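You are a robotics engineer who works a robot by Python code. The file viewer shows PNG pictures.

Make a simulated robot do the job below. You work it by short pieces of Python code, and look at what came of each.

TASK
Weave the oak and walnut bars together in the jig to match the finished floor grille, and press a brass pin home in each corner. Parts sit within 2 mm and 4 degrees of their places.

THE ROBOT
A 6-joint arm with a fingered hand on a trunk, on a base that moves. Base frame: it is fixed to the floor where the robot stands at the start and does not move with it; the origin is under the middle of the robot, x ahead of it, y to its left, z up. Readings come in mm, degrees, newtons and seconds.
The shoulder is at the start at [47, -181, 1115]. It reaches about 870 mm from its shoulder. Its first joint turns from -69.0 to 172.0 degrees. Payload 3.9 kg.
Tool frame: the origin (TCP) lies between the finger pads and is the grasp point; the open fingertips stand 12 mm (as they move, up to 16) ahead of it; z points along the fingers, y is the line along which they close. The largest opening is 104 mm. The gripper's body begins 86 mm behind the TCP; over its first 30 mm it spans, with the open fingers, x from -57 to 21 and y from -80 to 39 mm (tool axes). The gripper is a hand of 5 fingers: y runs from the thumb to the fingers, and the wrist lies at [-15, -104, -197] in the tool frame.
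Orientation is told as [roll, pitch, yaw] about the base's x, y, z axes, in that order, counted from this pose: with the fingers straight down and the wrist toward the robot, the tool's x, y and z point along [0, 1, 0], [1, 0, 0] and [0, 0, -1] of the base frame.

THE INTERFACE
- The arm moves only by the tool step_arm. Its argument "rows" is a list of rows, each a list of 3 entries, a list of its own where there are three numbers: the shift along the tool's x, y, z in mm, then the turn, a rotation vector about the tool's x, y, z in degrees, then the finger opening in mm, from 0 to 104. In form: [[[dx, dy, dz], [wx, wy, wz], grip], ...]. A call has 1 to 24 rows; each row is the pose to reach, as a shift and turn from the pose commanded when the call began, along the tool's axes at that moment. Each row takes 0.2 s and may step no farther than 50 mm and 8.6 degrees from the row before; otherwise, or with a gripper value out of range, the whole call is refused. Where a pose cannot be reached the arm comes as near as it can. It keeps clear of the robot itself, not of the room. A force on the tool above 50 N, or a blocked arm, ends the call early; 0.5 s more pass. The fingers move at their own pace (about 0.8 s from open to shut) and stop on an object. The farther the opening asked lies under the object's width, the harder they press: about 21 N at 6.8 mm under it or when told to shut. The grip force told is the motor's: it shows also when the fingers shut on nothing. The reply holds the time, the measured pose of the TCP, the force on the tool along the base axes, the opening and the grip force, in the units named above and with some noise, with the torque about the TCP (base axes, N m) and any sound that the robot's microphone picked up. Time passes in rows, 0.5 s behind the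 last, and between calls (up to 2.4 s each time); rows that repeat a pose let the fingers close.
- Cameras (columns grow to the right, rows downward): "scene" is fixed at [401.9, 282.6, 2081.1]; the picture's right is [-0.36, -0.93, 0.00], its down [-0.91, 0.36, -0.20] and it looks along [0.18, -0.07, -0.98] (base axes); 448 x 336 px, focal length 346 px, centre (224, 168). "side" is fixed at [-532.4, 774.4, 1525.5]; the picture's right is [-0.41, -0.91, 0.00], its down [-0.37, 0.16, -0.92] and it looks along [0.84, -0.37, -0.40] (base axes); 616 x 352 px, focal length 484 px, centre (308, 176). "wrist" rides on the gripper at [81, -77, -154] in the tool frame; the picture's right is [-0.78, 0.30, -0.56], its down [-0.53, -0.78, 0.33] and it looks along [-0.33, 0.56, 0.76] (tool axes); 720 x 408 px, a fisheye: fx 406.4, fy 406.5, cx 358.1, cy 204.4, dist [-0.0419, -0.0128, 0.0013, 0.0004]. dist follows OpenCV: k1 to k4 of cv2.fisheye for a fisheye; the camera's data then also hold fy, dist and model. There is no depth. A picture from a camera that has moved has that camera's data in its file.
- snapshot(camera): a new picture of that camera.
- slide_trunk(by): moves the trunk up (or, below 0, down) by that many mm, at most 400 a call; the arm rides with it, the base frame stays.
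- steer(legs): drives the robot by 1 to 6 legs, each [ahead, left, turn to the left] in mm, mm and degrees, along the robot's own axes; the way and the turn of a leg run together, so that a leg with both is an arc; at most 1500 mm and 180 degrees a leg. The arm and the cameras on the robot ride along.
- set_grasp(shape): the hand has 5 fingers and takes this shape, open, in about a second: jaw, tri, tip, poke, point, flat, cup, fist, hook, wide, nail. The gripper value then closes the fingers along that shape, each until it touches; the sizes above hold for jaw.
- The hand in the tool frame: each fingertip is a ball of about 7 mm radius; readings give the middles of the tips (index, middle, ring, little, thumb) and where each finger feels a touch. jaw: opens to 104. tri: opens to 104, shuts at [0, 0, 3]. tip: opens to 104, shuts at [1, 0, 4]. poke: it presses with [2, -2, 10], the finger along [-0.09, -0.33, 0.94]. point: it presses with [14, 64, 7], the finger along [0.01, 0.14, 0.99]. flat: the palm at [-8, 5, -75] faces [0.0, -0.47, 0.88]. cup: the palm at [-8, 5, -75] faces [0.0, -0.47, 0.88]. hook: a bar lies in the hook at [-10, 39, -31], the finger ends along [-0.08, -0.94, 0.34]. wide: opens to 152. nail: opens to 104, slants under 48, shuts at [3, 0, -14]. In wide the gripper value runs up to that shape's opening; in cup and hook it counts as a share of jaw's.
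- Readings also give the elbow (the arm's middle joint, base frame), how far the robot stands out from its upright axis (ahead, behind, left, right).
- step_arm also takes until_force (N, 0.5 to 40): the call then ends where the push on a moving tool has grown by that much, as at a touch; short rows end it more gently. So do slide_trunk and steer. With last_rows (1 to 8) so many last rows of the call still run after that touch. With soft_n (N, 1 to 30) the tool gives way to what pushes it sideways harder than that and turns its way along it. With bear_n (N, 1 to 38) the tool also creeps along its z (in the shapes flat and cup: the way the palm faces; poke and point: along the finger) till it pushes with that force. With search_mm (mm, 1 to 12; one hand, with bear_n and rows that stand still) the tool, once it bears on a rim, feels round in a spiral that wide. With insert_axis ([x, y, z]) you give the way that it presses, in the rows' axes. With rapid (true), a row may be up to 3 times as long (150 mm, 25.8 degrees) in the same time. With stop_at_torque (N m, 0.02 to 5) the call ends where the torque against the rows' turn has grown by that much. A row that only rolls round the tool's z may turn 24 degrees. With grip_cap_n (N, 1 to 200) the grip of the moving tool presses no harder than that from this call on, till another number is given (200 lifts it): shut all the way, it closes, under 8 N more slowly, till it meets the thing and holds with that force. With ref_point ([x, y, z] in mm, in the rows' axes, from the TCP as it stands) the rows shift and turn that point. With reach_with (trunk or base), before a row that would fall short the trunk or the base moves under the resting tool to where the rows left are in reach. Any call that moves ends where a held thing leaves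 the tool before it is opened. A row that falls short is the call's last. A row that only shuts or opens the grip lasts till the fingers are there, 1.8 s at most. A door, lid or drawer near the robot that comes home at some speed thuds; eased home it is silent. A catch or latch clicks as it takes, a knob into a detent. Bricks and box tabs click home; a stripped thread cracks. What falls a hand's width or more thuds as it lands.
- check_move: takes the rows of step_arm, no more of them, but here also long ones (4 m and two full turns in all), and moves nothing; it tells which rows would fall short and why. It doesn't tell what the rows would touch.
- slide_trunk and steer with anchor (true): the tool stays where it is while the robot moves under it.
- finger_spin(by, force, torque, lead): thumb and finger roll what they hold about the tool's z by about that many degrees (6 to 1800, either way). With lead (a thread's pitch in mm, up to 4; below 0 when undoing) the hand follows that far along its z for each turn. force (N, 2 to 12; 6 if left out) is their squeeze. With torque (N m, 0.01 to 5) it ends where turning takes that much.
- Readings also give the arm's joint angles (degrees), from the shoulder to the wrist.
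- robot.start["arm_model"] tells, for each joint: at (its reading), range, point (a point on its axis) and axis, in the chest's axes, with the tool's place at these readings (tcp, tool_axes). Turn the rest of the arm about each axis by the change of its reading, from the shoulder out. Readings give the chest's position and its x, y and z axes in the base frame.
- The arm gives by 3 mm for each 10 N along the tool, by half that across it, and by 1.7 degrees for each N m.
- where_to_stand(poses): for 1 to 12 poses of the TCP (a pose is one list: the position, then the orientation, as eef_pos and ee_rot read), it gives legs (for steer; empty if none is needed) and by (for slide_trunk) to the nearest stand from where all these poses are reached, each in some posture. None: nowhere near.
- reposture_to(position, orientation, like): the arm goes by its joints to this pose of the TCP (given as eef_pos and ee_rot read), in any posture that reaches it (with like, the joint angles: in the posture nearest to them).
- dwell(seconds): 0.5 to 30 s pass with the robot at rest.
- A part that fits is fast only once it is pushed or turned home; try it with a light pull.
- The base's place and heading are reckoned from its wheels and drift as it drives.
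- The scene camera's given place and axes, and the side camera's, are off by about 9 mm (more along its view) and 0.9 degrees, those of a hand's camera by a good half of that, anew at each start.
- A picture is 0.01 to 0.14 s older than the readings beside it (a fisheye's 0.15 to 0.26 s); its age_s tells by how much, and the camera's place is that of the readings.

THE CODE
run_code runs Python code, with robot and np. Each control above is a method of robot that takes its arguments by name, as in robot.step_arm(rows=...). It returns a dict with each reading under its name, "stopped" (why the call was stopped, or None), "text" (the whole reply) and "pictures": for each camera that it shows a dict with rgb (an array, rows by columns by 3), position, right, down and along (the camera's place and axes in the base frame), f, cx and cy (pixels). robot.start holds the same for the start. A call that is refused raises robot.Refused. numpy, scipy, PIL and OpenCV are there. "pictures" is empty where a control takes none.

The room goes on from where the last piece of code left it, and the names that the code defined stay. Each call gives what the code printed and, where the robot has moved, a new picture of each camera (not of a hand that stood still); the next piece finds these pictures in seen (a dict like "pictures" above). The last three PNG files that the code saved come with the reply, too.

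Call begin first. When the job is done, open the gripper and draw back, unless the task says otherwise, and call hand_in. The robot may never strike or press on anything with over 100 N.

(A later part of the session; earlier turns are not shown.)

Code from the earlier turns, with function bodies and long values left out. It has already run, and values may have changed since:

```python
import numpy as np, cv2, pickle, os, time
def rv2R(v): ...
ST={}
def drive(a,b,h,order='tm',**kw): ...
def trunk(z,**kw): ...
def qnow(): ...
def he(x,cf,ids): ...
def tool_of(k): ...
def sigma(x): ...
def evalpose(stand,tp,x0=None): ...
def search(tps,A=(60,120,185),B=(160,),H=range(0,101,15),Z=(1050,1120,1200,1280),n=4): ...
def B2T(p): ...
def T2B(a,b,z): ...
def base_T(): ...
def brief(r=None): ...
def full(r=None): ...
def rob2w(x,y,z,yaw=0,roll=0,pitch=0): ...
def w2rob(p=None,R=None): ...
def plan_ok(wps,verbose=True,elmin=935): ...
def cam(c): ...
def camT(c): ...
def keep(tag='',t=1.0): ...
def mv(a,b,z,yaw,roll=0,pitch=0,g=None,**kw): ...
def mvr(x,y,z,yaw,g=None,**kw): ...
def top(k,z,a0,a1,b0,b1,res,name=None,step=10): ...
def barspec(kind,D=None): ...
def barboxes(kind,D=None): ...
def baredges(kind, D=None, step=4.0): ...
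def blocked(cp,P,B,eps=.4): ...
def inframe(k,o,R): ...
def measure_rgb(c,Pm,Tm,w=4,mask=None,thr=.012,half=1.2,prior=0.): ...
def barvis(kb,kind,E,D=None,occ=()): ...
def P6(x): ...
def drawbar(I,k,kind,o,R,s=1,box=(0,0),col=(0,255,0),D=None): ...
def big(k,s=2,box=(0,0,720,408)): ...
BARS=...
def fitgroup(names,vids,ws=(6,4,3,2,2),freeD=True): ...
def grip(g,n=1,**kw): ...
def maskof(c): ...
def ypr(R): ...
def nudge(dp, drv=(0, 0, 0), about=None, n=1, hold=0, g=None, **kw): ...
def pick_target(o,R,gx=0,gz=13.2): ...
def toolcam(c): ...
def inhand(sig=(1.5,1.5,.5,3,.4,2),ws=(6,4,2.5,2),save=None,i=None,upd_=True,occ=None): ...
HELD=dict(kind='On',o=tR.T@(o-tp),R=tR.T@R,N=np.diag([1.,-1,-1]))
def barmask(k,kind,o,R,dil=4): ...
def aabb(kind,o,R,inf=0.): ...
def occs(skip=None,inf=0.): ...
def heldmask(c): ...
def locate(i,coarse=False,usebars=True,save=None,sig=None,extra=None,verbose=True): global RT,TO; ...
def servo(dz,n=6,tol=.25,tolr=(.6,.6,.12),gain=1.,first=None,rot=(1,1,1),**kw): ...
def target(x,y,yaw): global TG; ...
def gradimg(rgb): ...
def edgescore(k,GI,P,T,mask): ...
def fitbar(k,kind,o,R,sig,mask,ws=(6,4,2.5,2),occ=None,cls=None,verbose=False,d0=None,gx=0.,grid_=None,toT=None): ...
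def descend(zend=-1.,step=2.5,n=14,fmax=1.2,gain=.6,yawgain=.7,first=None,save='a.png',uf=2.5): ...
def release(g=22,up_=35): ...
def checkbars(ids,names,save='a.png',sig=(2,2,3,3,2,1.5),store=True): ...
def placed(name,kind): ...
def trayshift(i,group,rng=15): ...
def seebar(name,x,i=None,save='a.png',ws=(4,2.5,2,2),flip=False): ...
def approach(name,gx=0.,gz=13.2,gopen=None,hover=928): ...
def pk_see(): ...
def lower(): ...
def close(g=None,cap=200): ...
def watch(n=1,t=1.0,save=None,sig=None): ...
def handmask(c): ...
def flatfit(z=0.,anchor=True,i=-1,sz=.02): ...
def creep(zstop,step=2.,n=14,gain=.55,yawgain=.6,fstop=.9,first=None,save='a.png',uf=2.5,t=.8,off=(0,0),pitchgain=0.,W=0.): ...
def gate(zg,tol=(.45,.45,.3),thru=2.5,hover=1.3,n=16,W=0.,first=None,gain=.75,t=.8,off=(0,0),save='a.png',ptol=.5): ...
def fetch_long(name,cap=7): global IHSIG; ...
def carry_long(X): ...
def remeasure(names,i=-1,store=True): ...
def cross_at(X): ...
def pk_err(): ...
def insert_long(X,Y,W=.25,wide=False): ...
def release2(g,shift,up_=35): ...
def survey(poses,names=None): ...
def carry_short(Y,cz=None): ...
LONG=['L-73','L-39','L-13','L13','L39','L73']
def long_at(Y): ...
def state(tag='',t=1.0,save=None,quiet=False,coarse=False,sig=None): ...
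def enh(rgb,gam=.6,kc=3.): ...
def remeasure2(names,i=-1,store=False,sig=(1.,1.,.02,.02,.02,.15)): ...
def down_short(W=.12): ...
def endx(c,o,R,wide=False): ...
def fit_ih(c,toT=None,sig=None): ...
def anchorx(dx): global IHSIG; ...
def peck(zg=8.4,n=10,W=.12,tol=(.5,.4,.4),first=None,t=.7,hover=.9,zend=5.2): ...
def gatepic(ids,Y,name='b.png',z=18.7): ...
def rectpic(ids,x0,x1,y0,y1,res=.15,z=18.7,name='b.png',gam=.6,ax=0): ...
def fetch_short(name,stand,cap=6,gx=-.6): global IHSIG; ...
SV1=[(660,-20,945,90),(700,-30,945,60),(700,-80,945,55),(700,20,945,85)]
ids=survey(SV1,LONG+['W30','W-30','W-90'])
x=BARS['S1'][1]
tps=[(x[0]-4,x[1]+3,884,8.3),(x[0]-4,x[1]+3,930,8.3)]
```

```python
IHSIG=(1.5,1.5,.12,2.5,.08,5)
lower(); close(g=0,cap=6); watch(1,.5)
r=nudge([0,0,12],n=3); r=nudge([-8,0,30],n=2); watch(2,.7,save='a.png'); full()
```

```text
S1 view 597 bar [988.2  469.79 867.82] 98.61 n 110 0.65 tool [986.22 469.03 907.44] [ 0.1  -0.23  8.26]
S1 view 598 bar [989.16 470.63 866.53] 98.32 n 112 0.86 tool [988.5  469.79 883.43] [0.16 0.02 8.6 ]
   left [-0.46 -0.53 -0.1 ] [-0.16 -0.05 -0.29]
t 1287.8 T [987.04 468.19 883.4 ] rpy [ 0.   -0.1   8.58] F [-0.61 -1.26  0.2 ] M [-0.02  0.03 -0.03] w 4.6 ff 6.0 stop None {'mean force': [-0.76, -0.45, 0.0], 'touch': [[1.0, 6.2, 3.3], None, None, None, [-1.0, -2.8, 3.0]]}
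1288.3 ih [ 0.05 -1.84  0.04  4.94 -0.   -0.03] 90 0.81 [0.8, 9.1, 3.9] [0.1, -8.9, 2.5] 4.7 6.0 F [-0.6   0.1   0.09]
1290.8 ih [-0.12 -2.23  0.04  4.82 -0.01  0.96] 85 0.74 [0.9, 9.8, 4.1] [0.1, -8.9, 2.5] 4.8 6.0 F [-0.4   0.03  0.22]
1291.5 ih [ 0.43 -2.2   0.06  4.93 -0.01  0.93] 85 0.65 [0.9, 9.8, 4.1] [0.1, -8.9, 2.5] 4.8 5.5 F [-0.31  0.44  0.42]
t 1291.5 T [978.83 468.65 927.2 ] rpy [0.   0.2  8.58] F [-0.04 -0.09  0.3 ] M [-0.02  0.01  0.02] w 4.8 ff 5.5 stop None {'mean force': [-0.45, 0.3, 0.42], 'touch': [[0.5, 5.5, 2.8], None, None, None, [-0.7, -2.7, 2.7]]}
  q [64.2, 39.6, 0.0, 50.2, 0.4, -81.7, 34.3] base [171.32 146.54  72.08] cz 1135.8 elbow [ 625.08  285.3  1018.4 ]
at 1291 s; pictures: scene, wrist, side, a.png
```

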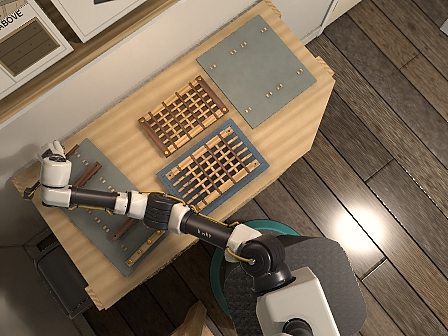

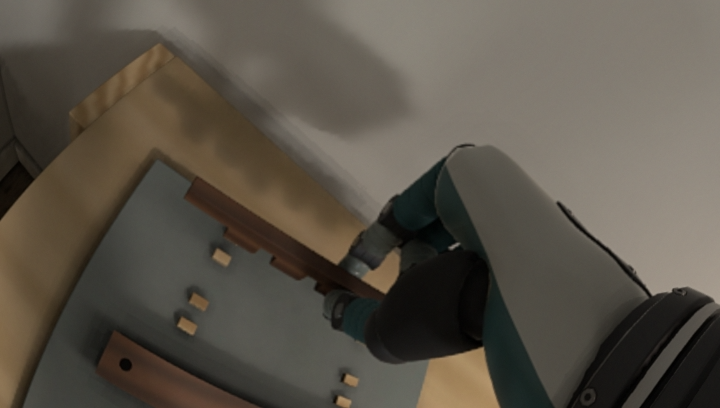

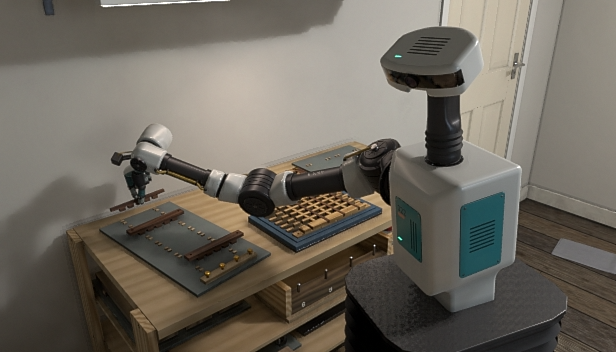

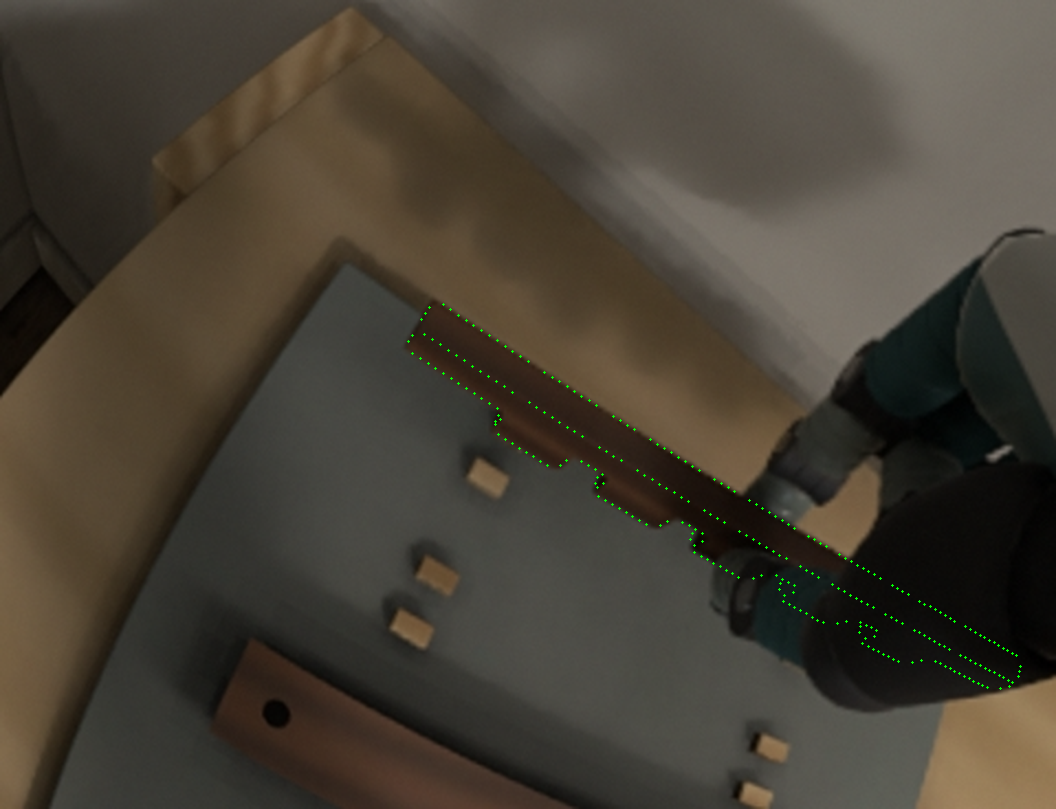

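```python
r=nudge([-10,0,40],n=3); mvr(620,-430,965,-45,v=20,w=5); trunk(1240,anchor=True); full()
def carry_short(Y,lift=40):
    if lift: r=nudge([0,0,lift],n=3)
    mvr(560,-380,965,0,v=20,w=5); mvr(545,-360,965,40,v=20,w=5)
    drive(20,Y-55,44,'tm'); full()
    target(0,Y,180); return state(coarse=True,save='a.png')
fr=carry_short(90,0)
dx,dy,a=long_at(90); target(dx,90+dy+.25,180+a)
fr=servo(30,n=3,tol=1,tolr=(1.5,.5,.8),t=.8,save='a.png')
remeasure2(LONG)
```

```text
t 1297.7 T [773.05 604.87 964.8 ] rpy [-0.    0.2  27.08] F [ 0.34 -0.78 -0.7 ] M [0.01 0.03 0.  ] w 4.8 ff 5.9 stop None {'touch': [[0.6, 4.8, 3.5], None, None, None, [0.1, -2.7, 2.8]]}
  q [48.2, 15.7, 0.0, 68.8, -10.0, -85.4, 34.1] base [171.32 146.54  72.08] cz 1240.0 elbow [ 508.69  318.42 1042.6 ]
t 1306.3 T [662.32 162.97 964.5 ] rpy [-0.   -0.1  84.28] F [ 0.45 -0.5   0.1 ] M [-0.02 -0.01 -0.01] w 4.6 ff 6.0 stop None {'touch': [[0.0, 5.2, 3.8], None, None, None, [-0.7, -2.3, 2.7]]}
  q [36.7, 33.2, 0.0, 90.8, 56.2, -94.7, -31.6] base [18.39 37.53 43.88] cz 1238.7 elbow [ 415.21  -82.97 1029.  ]
602 err [ 4.13 -0.3  69.04] rot [-6.79  0.24 -9.66] | ih [ 0.94 -2.76  7.04 -3.22] 0.59 jig 0.95 F [ 0.18 -0.29 -0.16]
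long at 90 dx [-0.6   0.27  0.21 -0.53  0.19  0.41] dy [-0.4  -0.44 -0.41 -0.47 -0.16 -0.16] -> dx -0.13 (spread 0.81) dy -0.37 yaw 0.12 (spread 0.26)
603 err [ 4.48 -0.09 69.13] rot [-7.74  0.28 -7.32] | ih [ 0.63 -2.87  8.01 -0.75] 0.58 jig 0.92 F [ 0.39 -0.14 -0.13]
604 err [ 0.22 -0.73 29.32] rot [ 1.87 -0.14  3.17] | ih [ 0.29 -2.28  6.23  2.62] 0.64 jig 0.89 F [ 0.15  0.03 -0.19]
605 err [-0.13 -0.32 30.03] rot [-0.29 -0.22  0.51] | ih [ 0.27 -2.27  6.56  2.75] 0.68 jig 0.88 F [ 0.17 -0.09 -0.03]
   L-73 [-0.5  -0.32] 0.01 n 79 0.91 sd [0.06 0.09 0.05]
   L-39 [ 0.33 -0.32] 0.14 n 84 0.86 sd [0.08 0.13 0.06]
   L-13 [ 0.31 -0.28] 0.13 n 71 0.92 sd [0.11 0.13 0.07]
   L13 [0.11 0.03] 0.43 n 42 0.86 sd [0.13 0.24 0.09]
   L39 [0.32 0.64] 0.1 n 18 0.83 sd [0.18 0.34 0.15]
   L73 [0.63 0.56] 0.05 n 11 1.0 sd [0.23 0.44 0.15]
at 1312 s; pictures: scene, wrist, side, a.png
```

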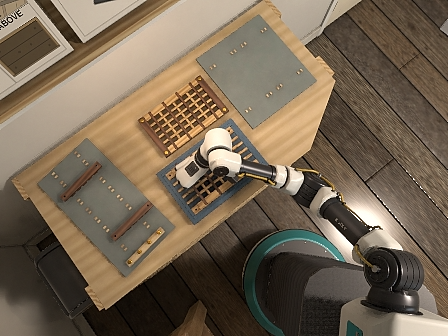

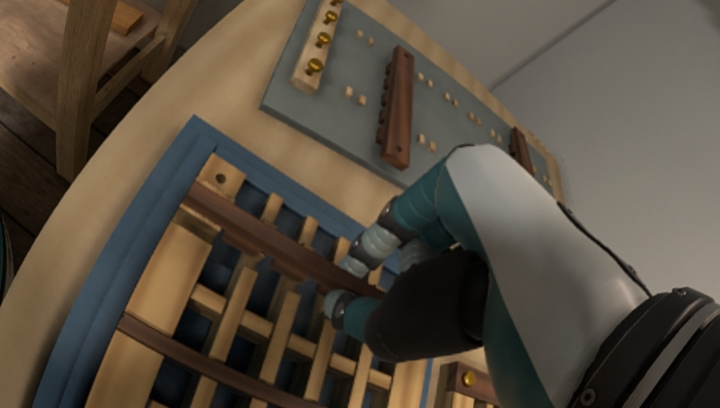

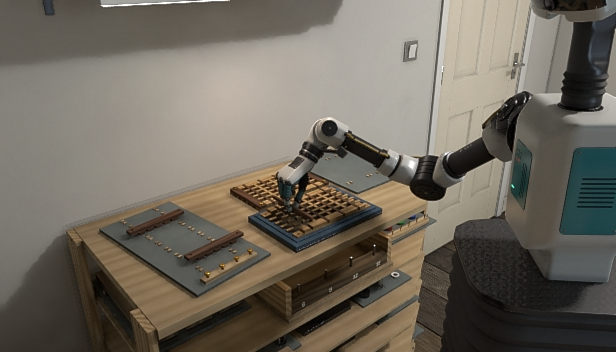

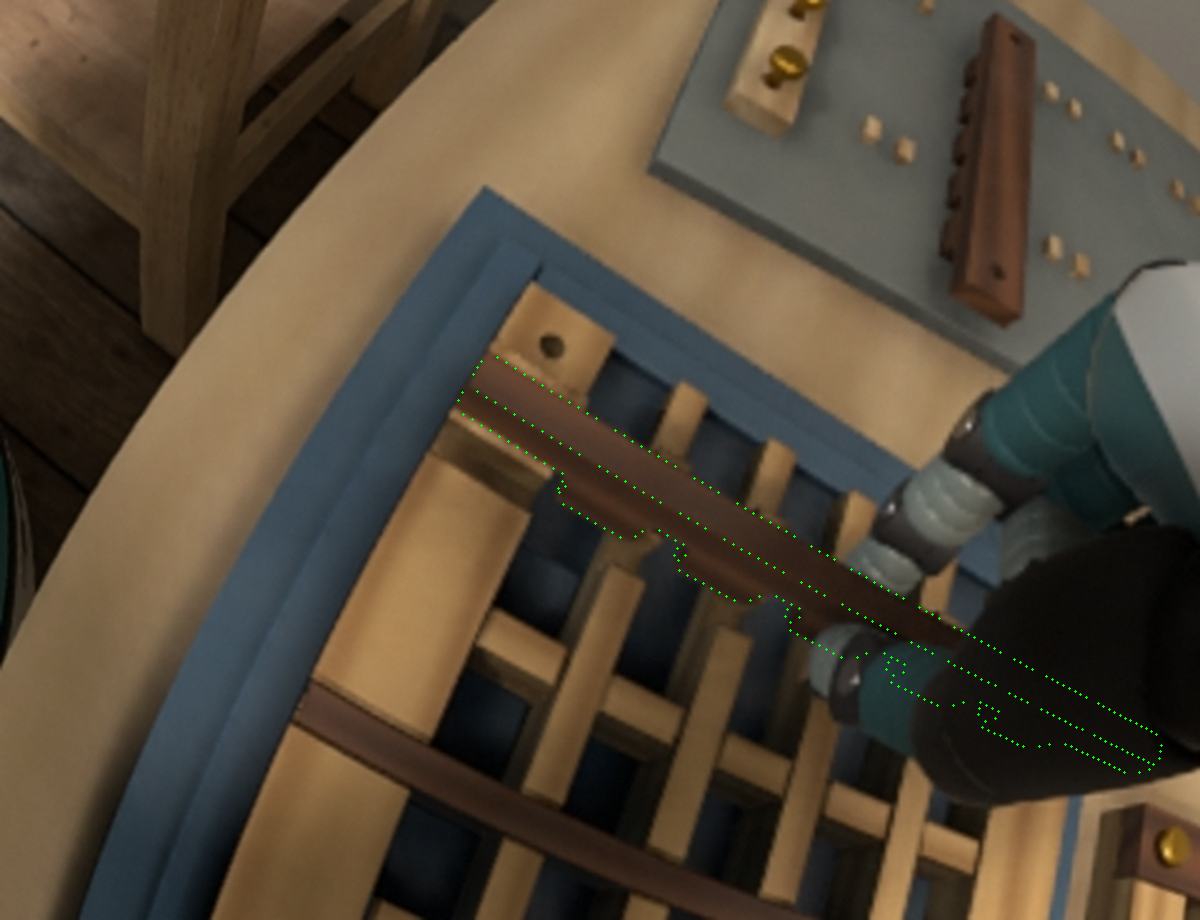

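```python
def reanchor(d):
    o,R=HELD['a']; c0=np.array([HELD['gx'],0,13.]); d=np.array(d,float); Rn=R@rv2R(np.radians(d[3:6])); HELD['a']=(o+R@(c0+d[:3])-Rn@c0,Rn)
reanchor([0,-2.27,0,6.5,0,0]); anchorx(.3)
target(0.0,90+.0,180.2)
fr=down_short()
```

```text
606 err [-0.25 -0.4  30.02] rot [-0.86 -0.06  0.6 ] | ih [-0.05 -0.05  0.64  2.91] 0.71 jig 0.88 F [-0.13 -0.19 -0.02]
607 err [-0.5   0.29 26.19] rot [-0.76  0.02 -0.12] | ih [0.25 0.23 0.54 2.68] 0.68 jig 0.87 F [ 0.05  0.23 -0.29]
608 err [-0.35 -0.48 21.39] rot [-0.93  0.1  -0.19] | ih [0.51 0.34 0.71 2.61] 0.71 jig 0.87 F [-0.17  0.05 -0.27]
  go
609 err [ 0.46 -0.11 15.32] rot [ 0.36  0.05 -2.03] | ih [ 0.36  0.34 -0.59  0.77] 0.63 jig 0.84 F [-0.27 -0.07 -0.07]
  through
610 err [ 0.55 -0.39 13.37] rot [ 0.23  0.1  -1.22] | ih [ 0.22  0.32 -0.4   0.57] 0.61 jig 0.86 F [ 0.08 -0.07  0.02]
611 err [-0.7  -0.38 12.06] rot [-0.1   0.17  5.27] | ih [ 0.48  0.3  -0.34  6.31] 0.73 jig 0.74 F [-0.23  0.06 -0.11]
612 err [-0.78 -0.07  9.84] rot [0.72 0.25 1.8 ] | ih [ 0.5   0.77 -1.14  4.35] 0.73 jig 0.65 F [ 0.03  0.04 -0.03]
at 1322 s; pictures: scene, wrist, side, a.png
```

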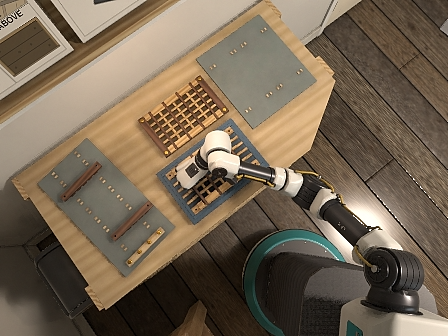

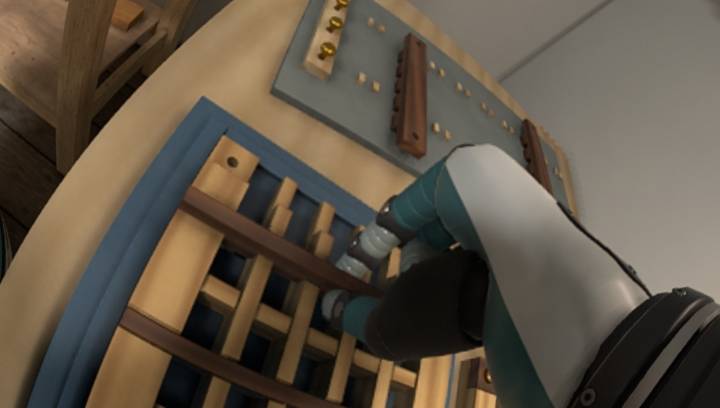

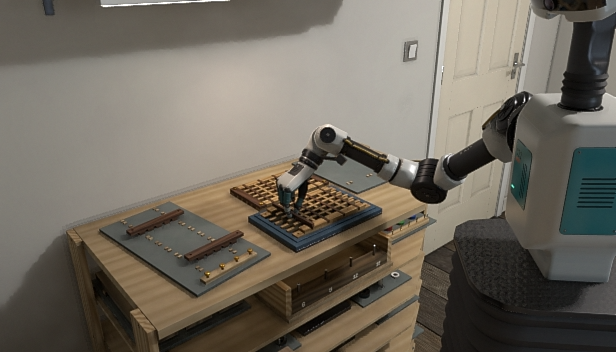

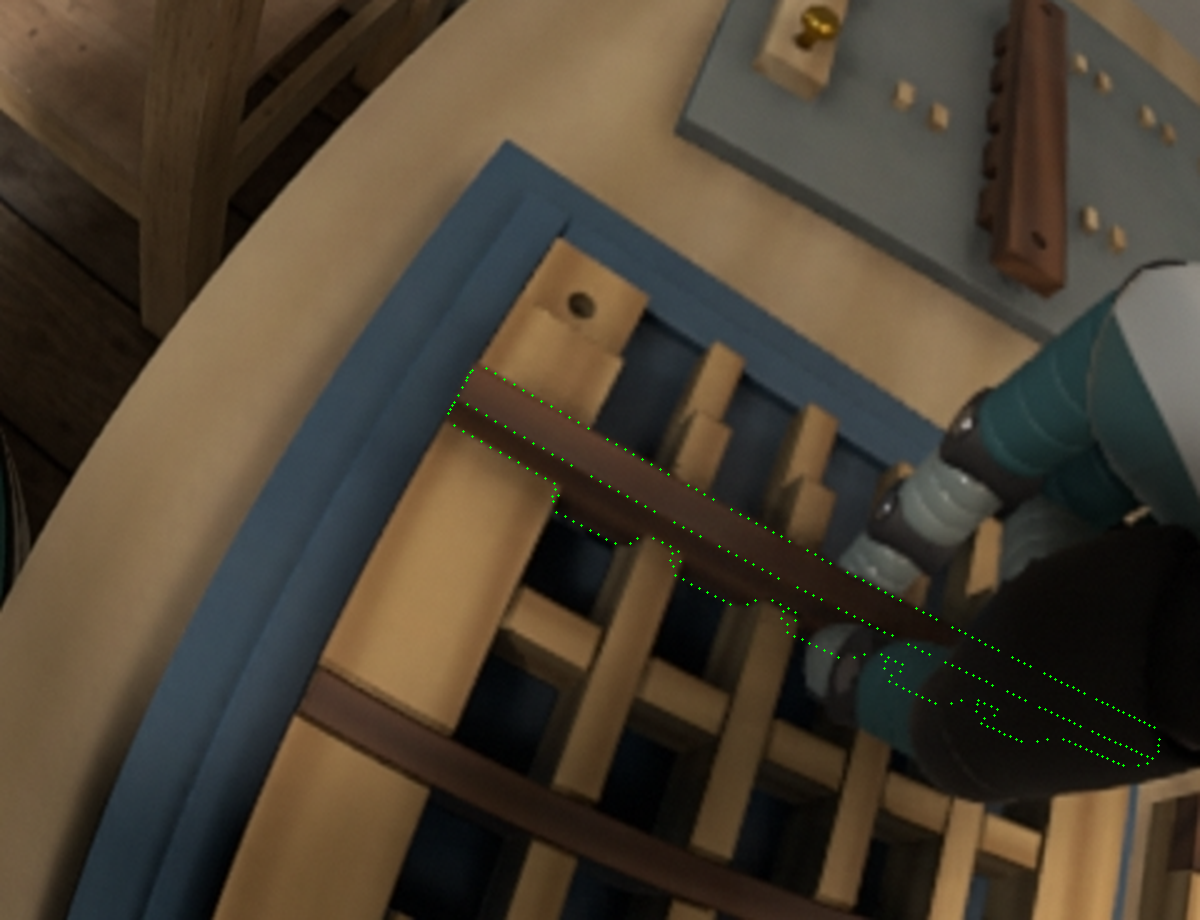

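```python
remeasure2(LONG[:4],store=True); fr=state(t=.6); remeasure2(LONG[:5],store=True); dx,dy,a=long_at(90)
target(dx,90+.05,180.2)
fr=peck(n=10,zg=8.4,tol=(.55,.45,.42))
```

```text
L-73 [-0.42 -0.38] 0.02 n 79 0.9 sd [0.06 0.1  0.05]
   L-39 [ 0.1  -0.36] 0.39 n 69 0.83 sd [0.09 0.13 0.06]
   L-13 [ 0.04 -0.  ] 0.33 n 77 0.77 sd [0.11 0.19 0.07]
   L13 [0.63 0.7 ] 0.37 n 19 0.74 sd [0.16 0.29 0.15]
613 err [-0.71  0.06  9.49] rot [0.83 0.24 1.81] | ih [ 0.49  0.71 -1.13  4.38] 0.71 jig 0.84 F [ 0.31 -0.01 -0.26]
   L-73 [-0.41  0.97] 0.02 n 79 0.96 sd [0.06 0.12 0.04]
   L-39 [ 0.08 -0.33] 0.43 n 69 0.83 sd [0.09 0.13 0.06]
   L-13 [-0.    0.07] 0.37 n 73 0.9 sd [0.11 0.22 0.07]
   L13 [0.38 0.81] 0.37 n 19 0.79 sd [0.16 0.23 0.15]
   L39 [-0.29  0.76] 0.15 n 17 0.94 sd [0.17 0.45 0.14]
long at 90 dx [-0.44 -0.59 -0.59 -0.53  0.19  0.41] dy [ 0.97 -0.33  0.07 -0.47 -0.16 -0.16] -> dx -0.20 (spread 0.78) dy -0.11 yaw -0.44 (spread 1.04)
614 err [-0.53  0.    9.48] rot [0.71 0.25 1.82] | ih [ 0.49  0.74 -0.97  4.38] 0.72 jig 0.85 F [-0.15 -0.05 -0.19]
615 err [ 0.53 -0.15  9.34] rot [ 0.26 -0.02  0.93] | ih [ 0.49  0.19 -0.83  4.69] 0.68 jig 0.87 F [-0.16  0.15 -0.06]
616 err [ 0.59 -0.01  9.4 ] rot [ 0.19 -0.25  0.5 ] | ih [ 0.5   0.14 -0.41  5.25] 0.67 jig 0.82 F [ 0.05  0.42 -0.34]
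617 err [0.09 0.24 9.55] rot [ 0.44 -0.13 -0.2 ] | ih [ 0.5   0.14 -0.65  5.09] 0.73 jig 0.82 F [0.48 0.01 0.24]
  go
618 err [0.67 0.9  7.67] rot [ 0.55 -0.21 -0.82] | ih [ 0.49  0.12 -0.74  4.47] 0.74 jig 0.82 F [-0.08  0.02 -0.37]
  deeper
619 err [0.67 0.57 6.84] rot [ 0.33 -0.15 -0.37] | ih [ 0.49  0.07 -0.54  4.91] 0.7 jig 0.8 F [ 0.13  0.12 -0.02]
  deeper
620 err [0.7  0.79 6.41] rot [-0.41 -0.13 -0.41] | ih [ 0.5  -0.3   0.21  4.88] 0.72 jig 0.79 F [0.18 0.68 1.7 ]
  deeper
621 err [-0.1   0.83  5.4 ] rot [ 0.48 -0.21  0.61] | ih [ 0.5  -0.03 -0.65  5.89] 0.88 jig 0.85 F [-0.16  0.24 -0.01]
  deeper
622 err [-0.14  0.68  4.56] rot [-0.22 -0.19  1.47] | ih [ 0.5  -0.01  0.03  6.75] 0.75 jig 0.84 F [ 0.2   0.08 -0.06]
  through
at 1333 s; pictures: scene, wrist, side, a.png
```

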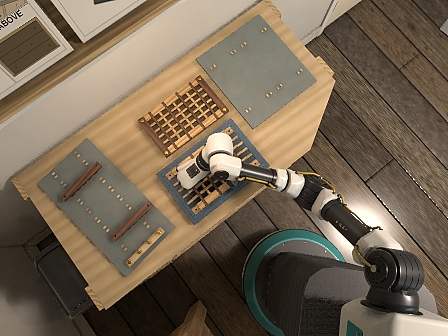

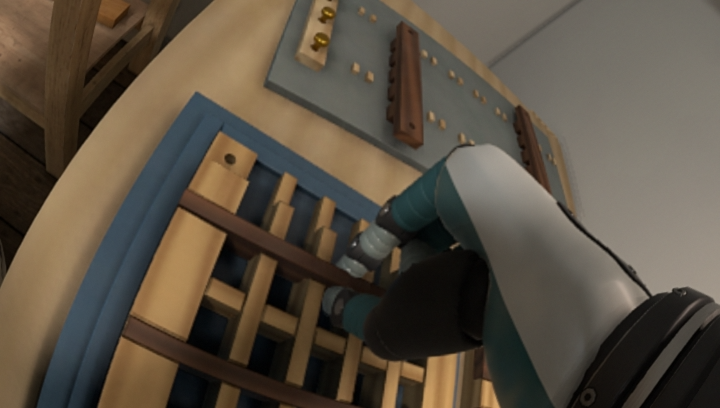

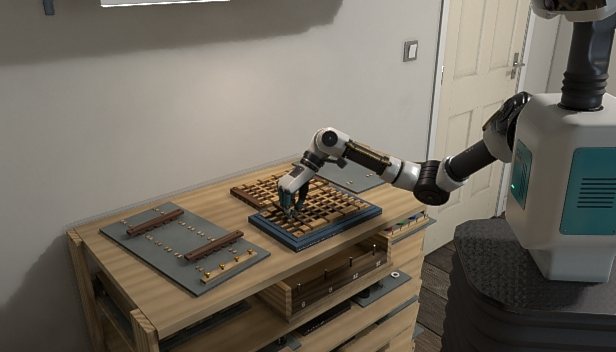

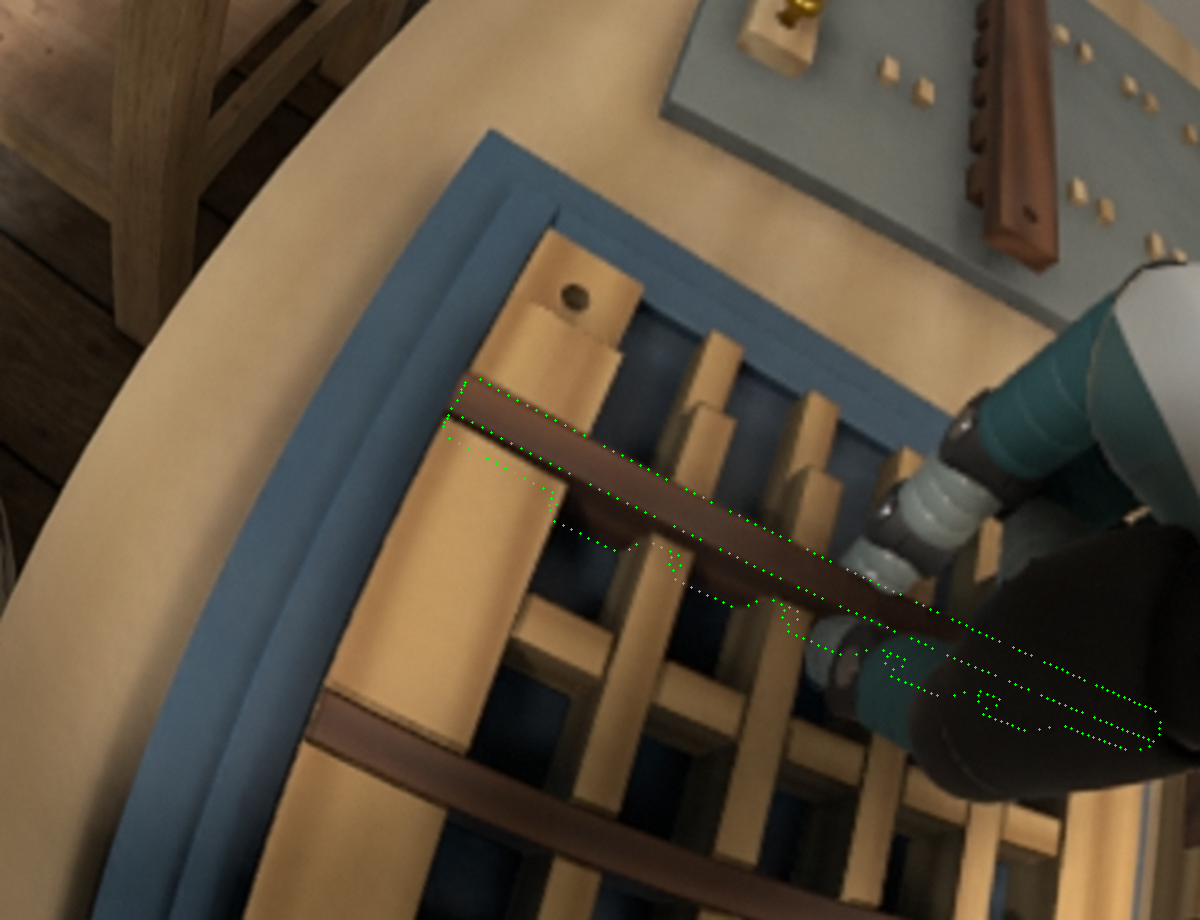

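```python
r=nudge([0,-.7,0],about=ST['bar'][0],until_force=3); print(r['stopped'])
fr=state(save='a.png',t=.7)
```

```text
None
623 err [-0.21  0.3   4.64] rot [ 0.24 -0.21  1.21] | ih [ 0.5   0.49 -0.43  6.49] 0.7 jig 0.82 F [-0.16  0.49  0.14]
at 1335 s; pictures: scene, wrist, side, a.png
```

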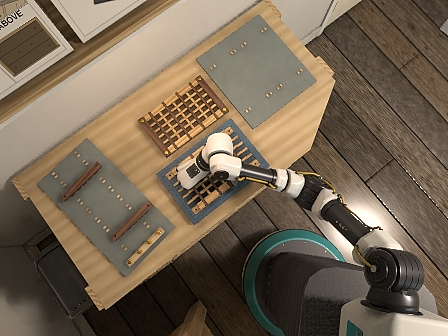

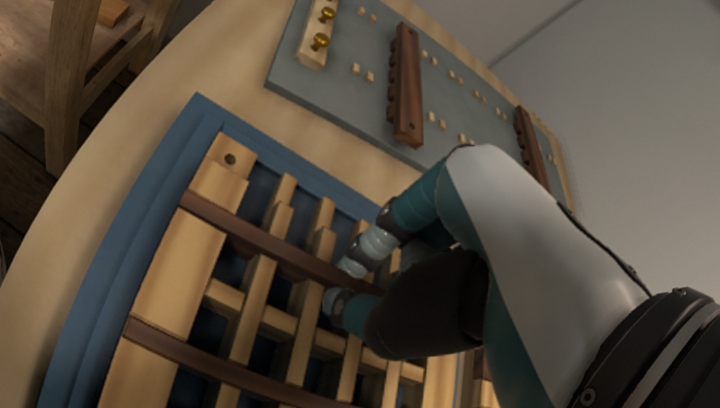

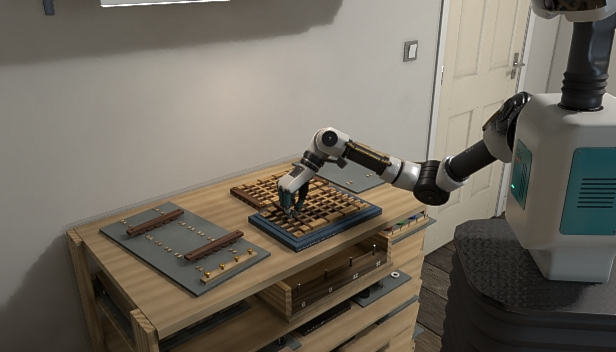

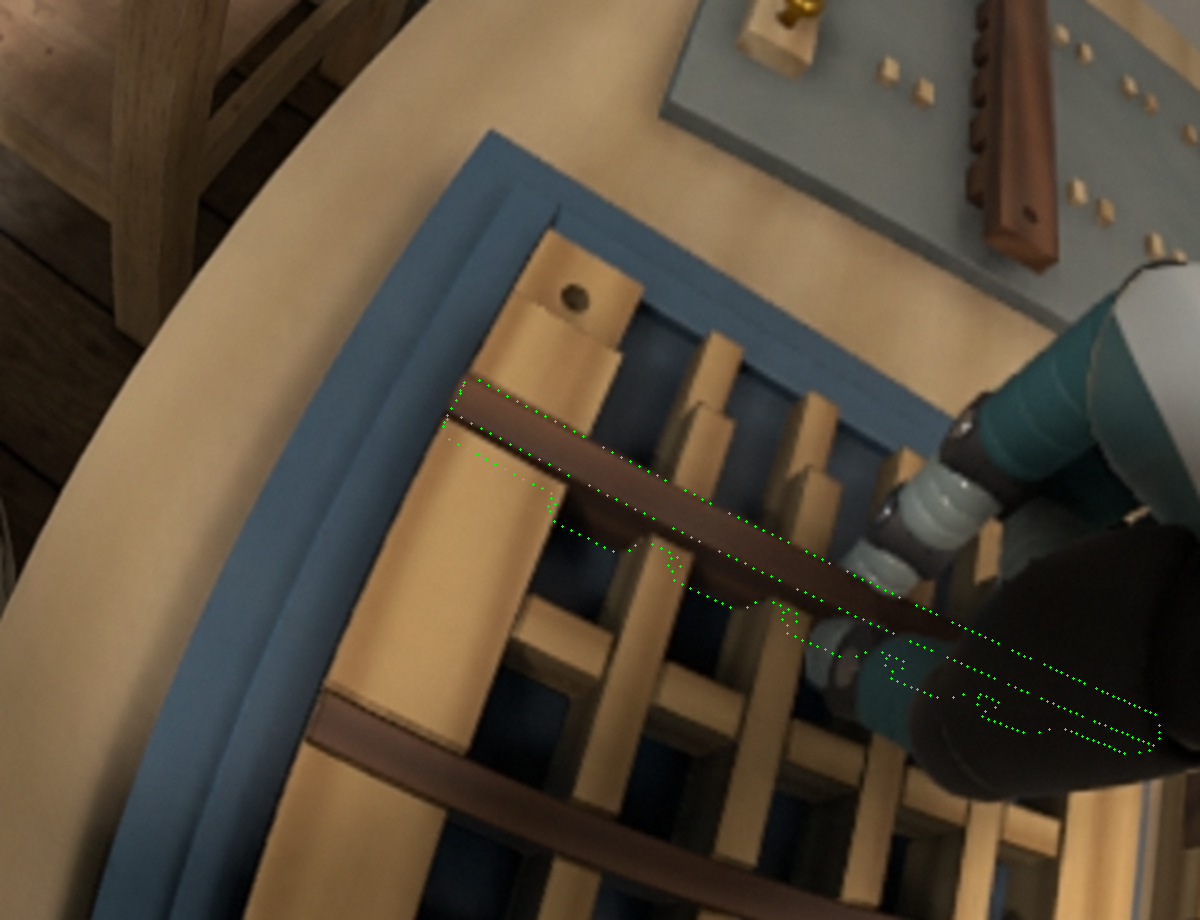

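```python
r=nudge([0.1,-.5,-.7],about=ST['bar'][0],until_force=3); print(r['stopped'])
fr=state(save='a.png',t=.7)
r=nudge([0,0,-.8],about=ST['bar'][0],until_force=3); print(r['stopped'])
fr=state(save='a.png',t=.7)
```

```text
None
624 err [0.15 0.6  3.84] rot [ 0.34 -0.31  1.68] | ih [ 0.5  -0.01 -0.5   6.85] 0.77 jig 0.83 F [-0.93  1.27  1.16]
None
625 err [0.19 0.68 3.76] rot [ 0.01 -0.28  1.84] | ih [ 0.5  -0.17 -0.19  7.03] 0.72 jig 0.8 F [-0.46  1.65  1.44]
at 1337 s; pictures: scene, wrist, side, a.png
```

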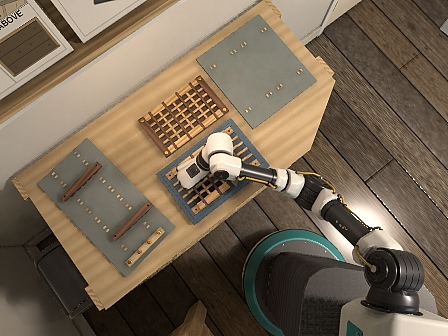

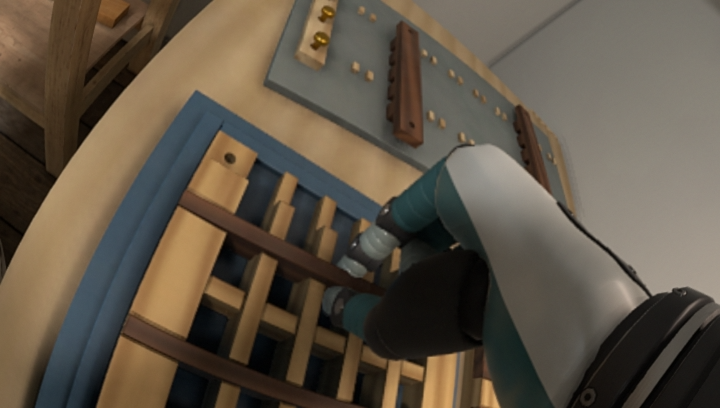

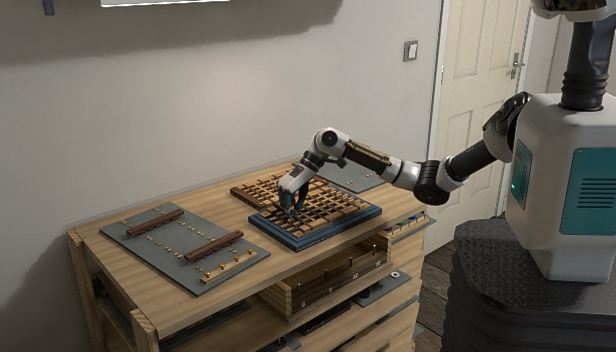

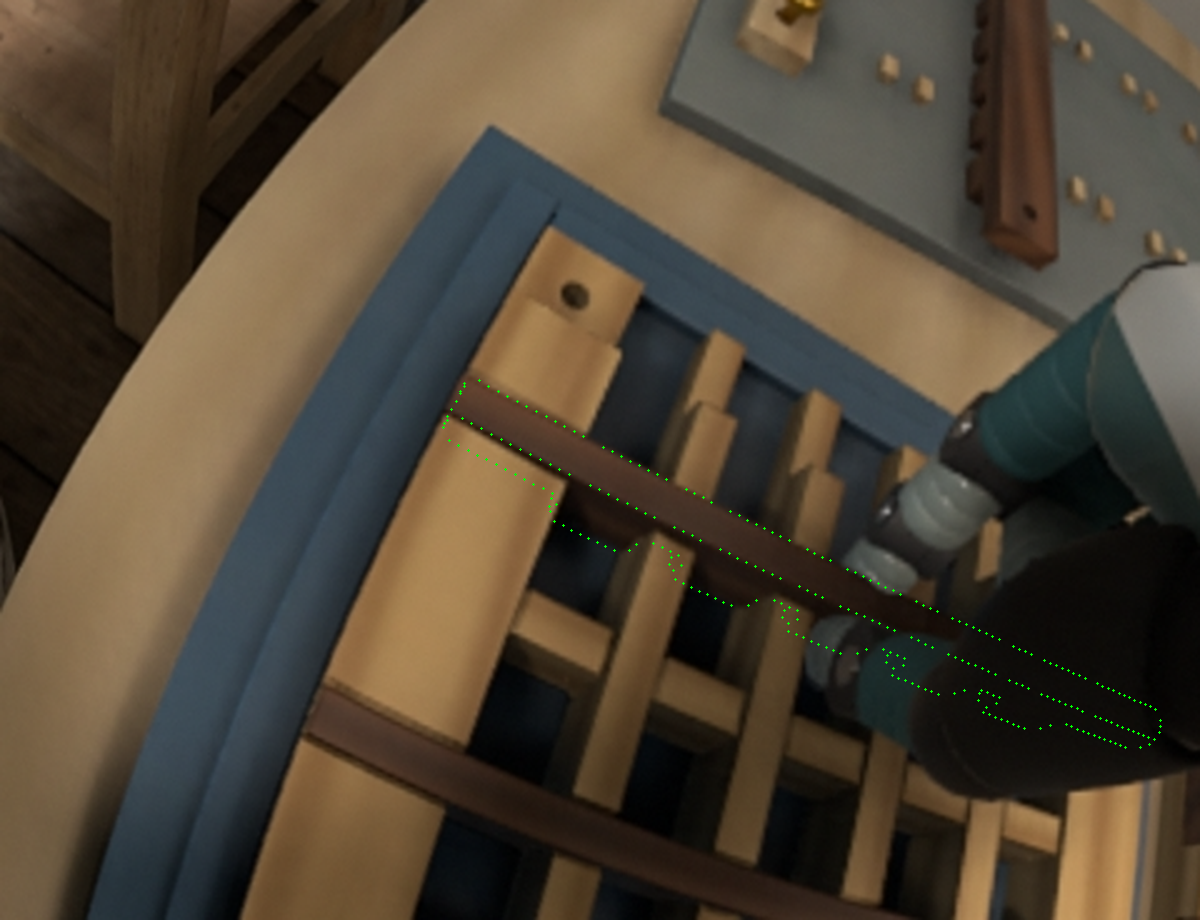

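```python
release2(12,[0.,.8,2.0]); target(0,90,180); placed('W90','Wn')
SV1=[(660,160,945,90),(710,150,945,60),(710,100,945,55),(710,190,945,85)]
ids=survey(SV1,LONG+['W30','W90']); rectpic(ids,-92,92,75,105,res=.125)
```

```text
t 1338.0 T [656.87 154.91 900.2 ] rpy [ 0.   -6.3  85.35] F [ 1.19 -0.8   0.4 ] M [0.01 0.03 0.06] w 9.1 ff 0.0 stop None {'mean force': [-0.32, 0.1, -0.34]}
t 1338.8 T [655.19 153.43 911.2 ] rpy [ 0.   -6.3  85.35] F [ 0.06  0.41 -0.3 ] M [0.   0.01 0.02] w 10.3 ff 0.0 stop None 
L-73 free [-0.38  0.65  1.45] rot [-1.04  0.18 -0.05] n266 0.86 | flat [-0.38  0.12] -0.08 0.76
L-39 free [-0.19 -0.88  2.85] rot [-0.61  0.29 -0.1 ] n211 0.88 | flat [ 0.34 -0.44] 0.02 0.77
L-13 free [ 0.12 -0.5   0.69] rot [-0.29  0.02  0.02] n342 0.83 | flat [ 0.28 -0.42] 0.09 0.83
L13 free [-0.82 -1.05  3.41] rot [-0.83 -0.13 -0.26] n396 0.84 | flat [ 0.28 -0.42] 0.01 0.78
L39 free [-0.64 -1.13  2.87] rot [-0.43 -0.51  0.06] n356 0.82 | flat [ 0.52 -0.56] 0.25 0.77
L73 free [ 0.   -0.15  0.65] rot [ 0.4  -0.04  0.33] n284 0.76 | flat [0.4  0.53] 0.12 0.79
W30 free [ 0.28 -0.12  1.26] rot [0.4  1.46 0.18] n111 0.65 | flat [ 0.24 -0.04] 0.03 0.67
W90 free [ 0.68 -0.31  1.54] rot [0.5  1.47 0.37] n286 0.65 | flat [ 0.55 -0.  ] -0.06 0.63
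at 1348 s; pictures: scene, wrist, side, a.png, b.png
```

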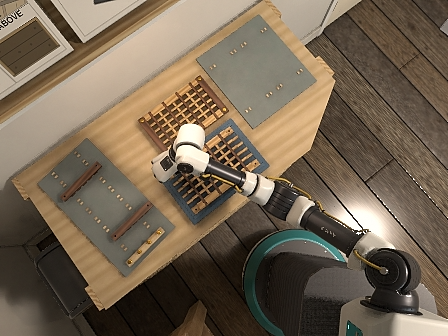

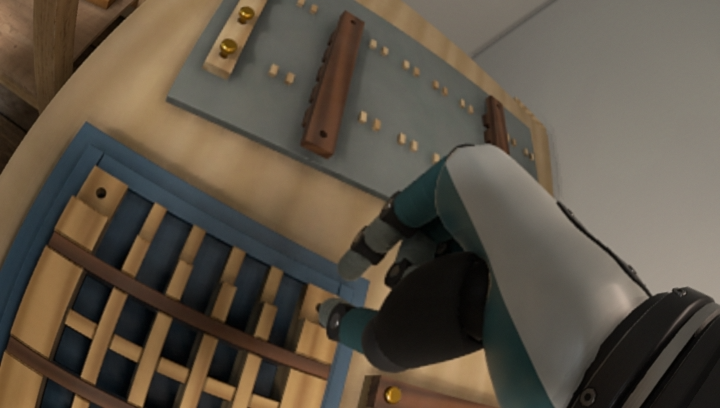

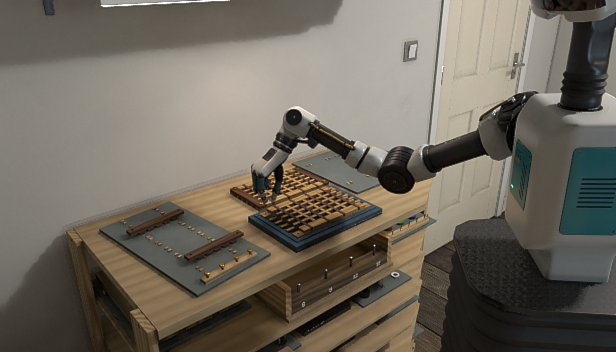

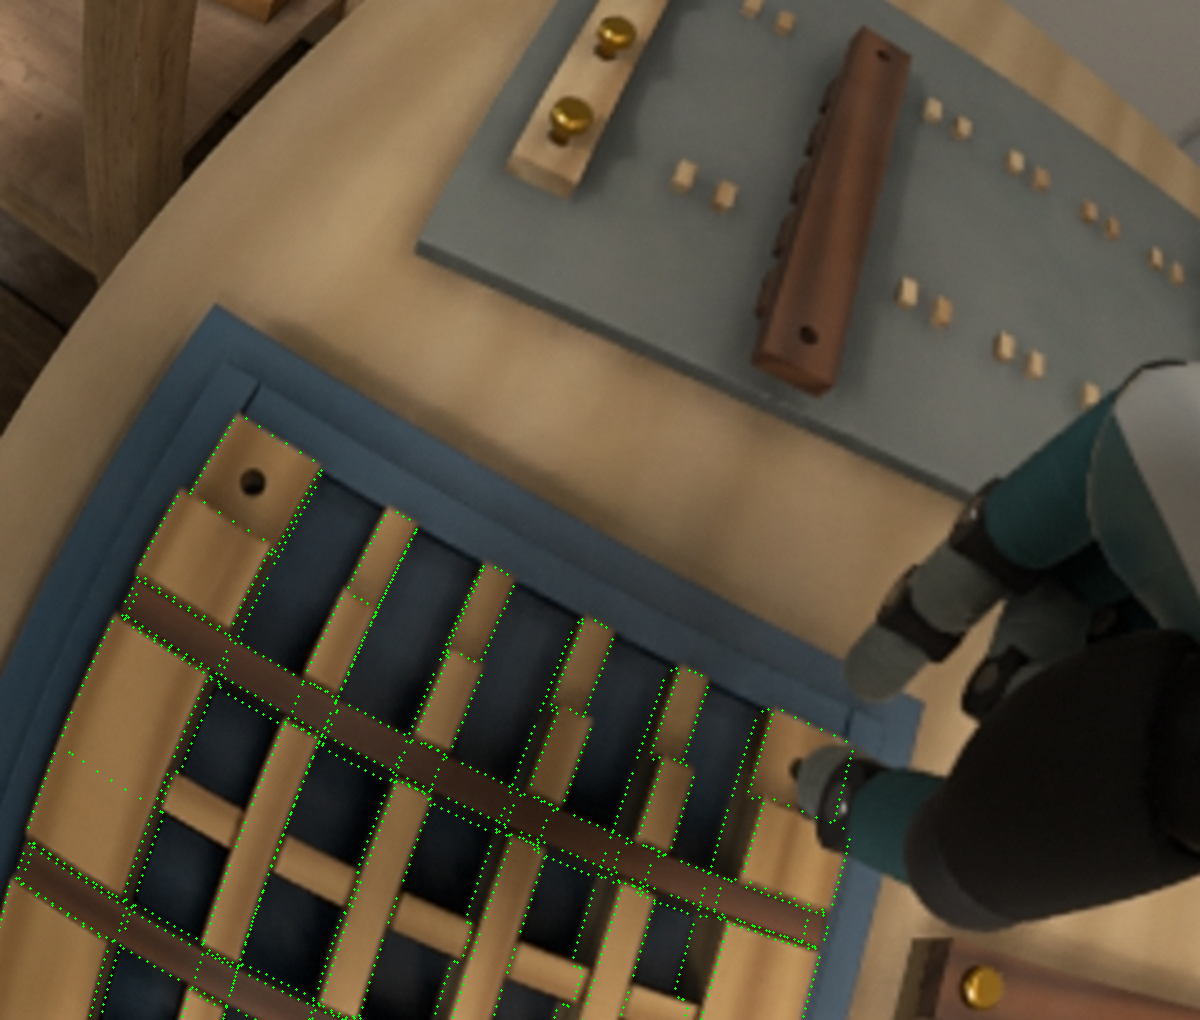

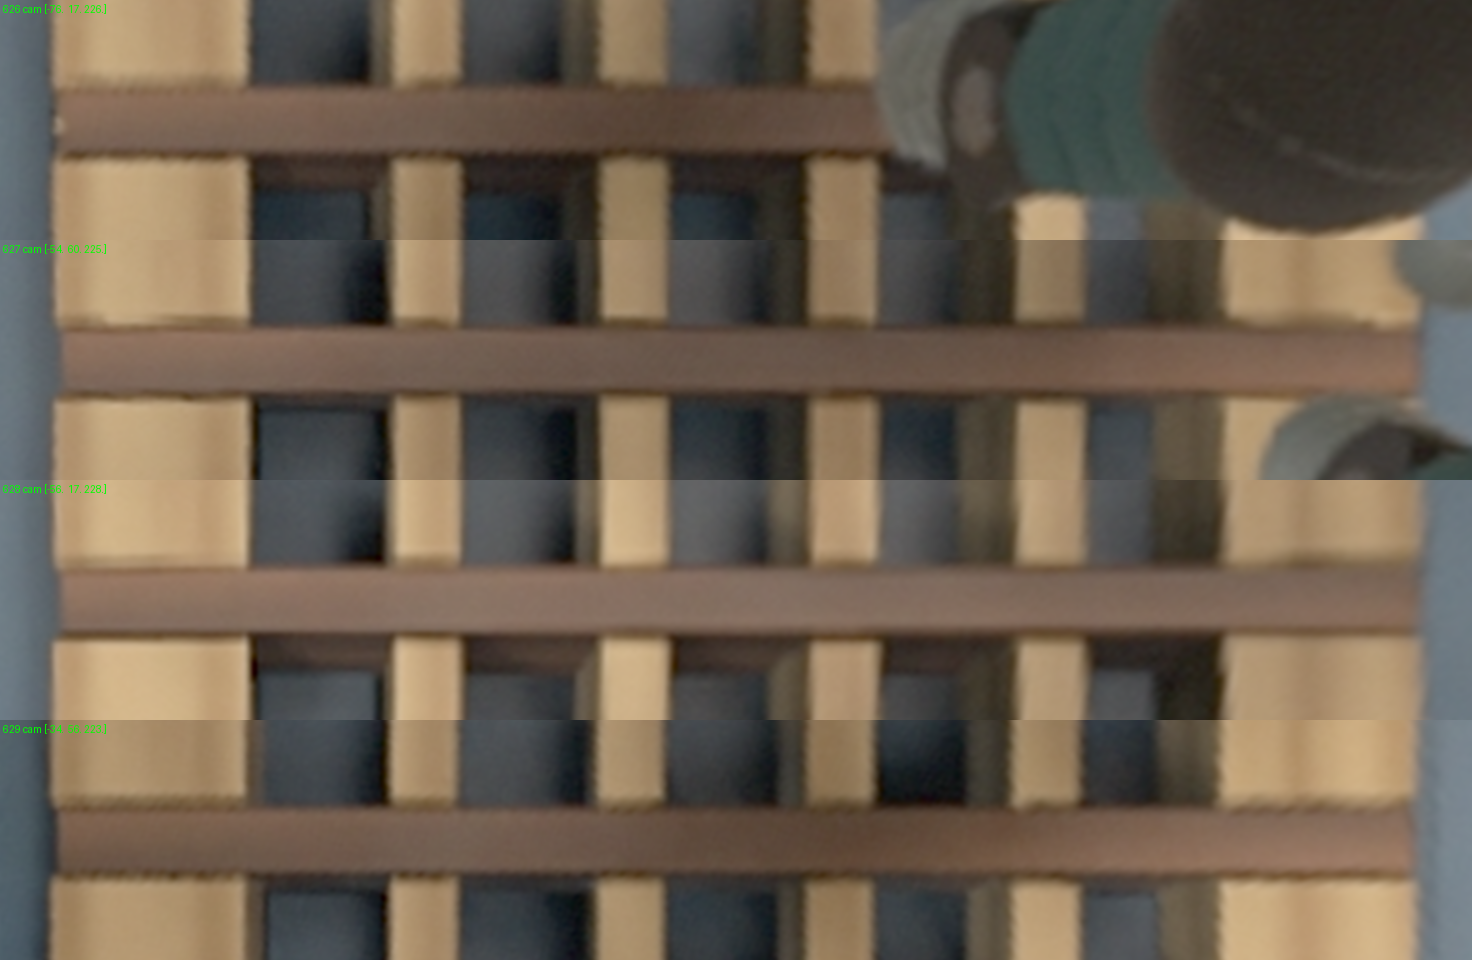

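```python
fetch_short('S8',(-10,90,60,1240),cap=8)
```

```text
t 1353.1 T [617.73 372.49 959.7 ] rpy [ 0.    0.   39.63] F [-0.26  0.43  0.3 ] M [-0.03  0.    0.02] w 10.3 ff 0.0 stop None 
  q [32.2, 24.4, 0.0, 96.1, 12.3, -91.0, 18.8] base [-9.93 93.19 60.03] cz 1239.4 elbow [363.72 103.75 995.  ]
tray shift [ 0.15 -1.    0.5   0.5 ] median 0.095
S8 view 630 bar [683.07 414.14 867.75] 96.04 n 77 0.91 tool [687.26 417.8  928.94] [-0.04 -0.01  8.  ]
S8 view 631 bar [682.78 414.15 867.75] 96.05 n 76 0.92 tool [680.45 412.54 905.25] [-0.06  0.3   6.2 ]
S8 view 632 bar [681.94 414.53 868.5 ] 95.93 n 70 0.91 tool [680.64 414.1  886.04] [0.27 0.12 6.17]
   left [ 0.14 -0.91 -0.73] [-0.25 -0.15 -0.24]
S8 view 633 bar [681.77 414.47 867.56] 96.03 n 70 0.9 tool [681.25 412.17 883.17] [-0.13 -0.24  5.74]
   left [-0.65  0.97  1.2 ] [0.1  0.25 0.28]
S8 view 634 bar [683.11 413.74 868.48] 96.06 n 72 0.93 tool [681.33 412.93 886.79] [-0.1  -0.29  5.75]
   left [ 0.62 -0.53 -1.51] [0.07 0.3  0.31]
S8 view 635 bar [683.11 413.51 867.36] 95.94 n 70 0.96 tool [682.77 411.68 883.29] [0.24 0.19 6.17]
   left [-0.82  0.5   0.87] [-0.22 -0.21 -0.23]
t 1366.7 T [681.4  411.63 883.6 ] rpy [0.2  0.3  6.33] F [ 0.34  0.3  -1.  ] M [-0.01  0.04  0.02] w 17.0 ff 8.0 stop None {'mean force': [0.36, 0.04, 0.06], 'touch': [[0.7, 11.4, 3.8], None, None, None, [-0.5, -13.3, 3.2]]}
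1367.2 ih [ 0.01  0.71 -0.03  0.41  0.01 -0.02] 56 0.82 [-0.3, 15.5, 4.5] [-0.3, -19.0, 2.6] 17.0 8.0 F [ 0.07 -0.38 -0.24]
1369.7 ih [-0.01  0.66  0.01  0.71 -0.   -1.45] 56 0.82 [-0.3, 15.5, 4.5] [-0.3, -19.0, 2.6] 16.9 7.9 F [-0.1  -0.25 -0.22]
1370.4 ih [-0.01  0.31  0.01  1.16  0.   -0.49] 54 0.81 [0.5, 15.8, 4.2] [-1.1, -18.1, 2.8] 16.9 8.2 F [ 0.01 -0.37 -0.4 ]
at 1370 s; pictures: scene, wrist, side, a.png
```

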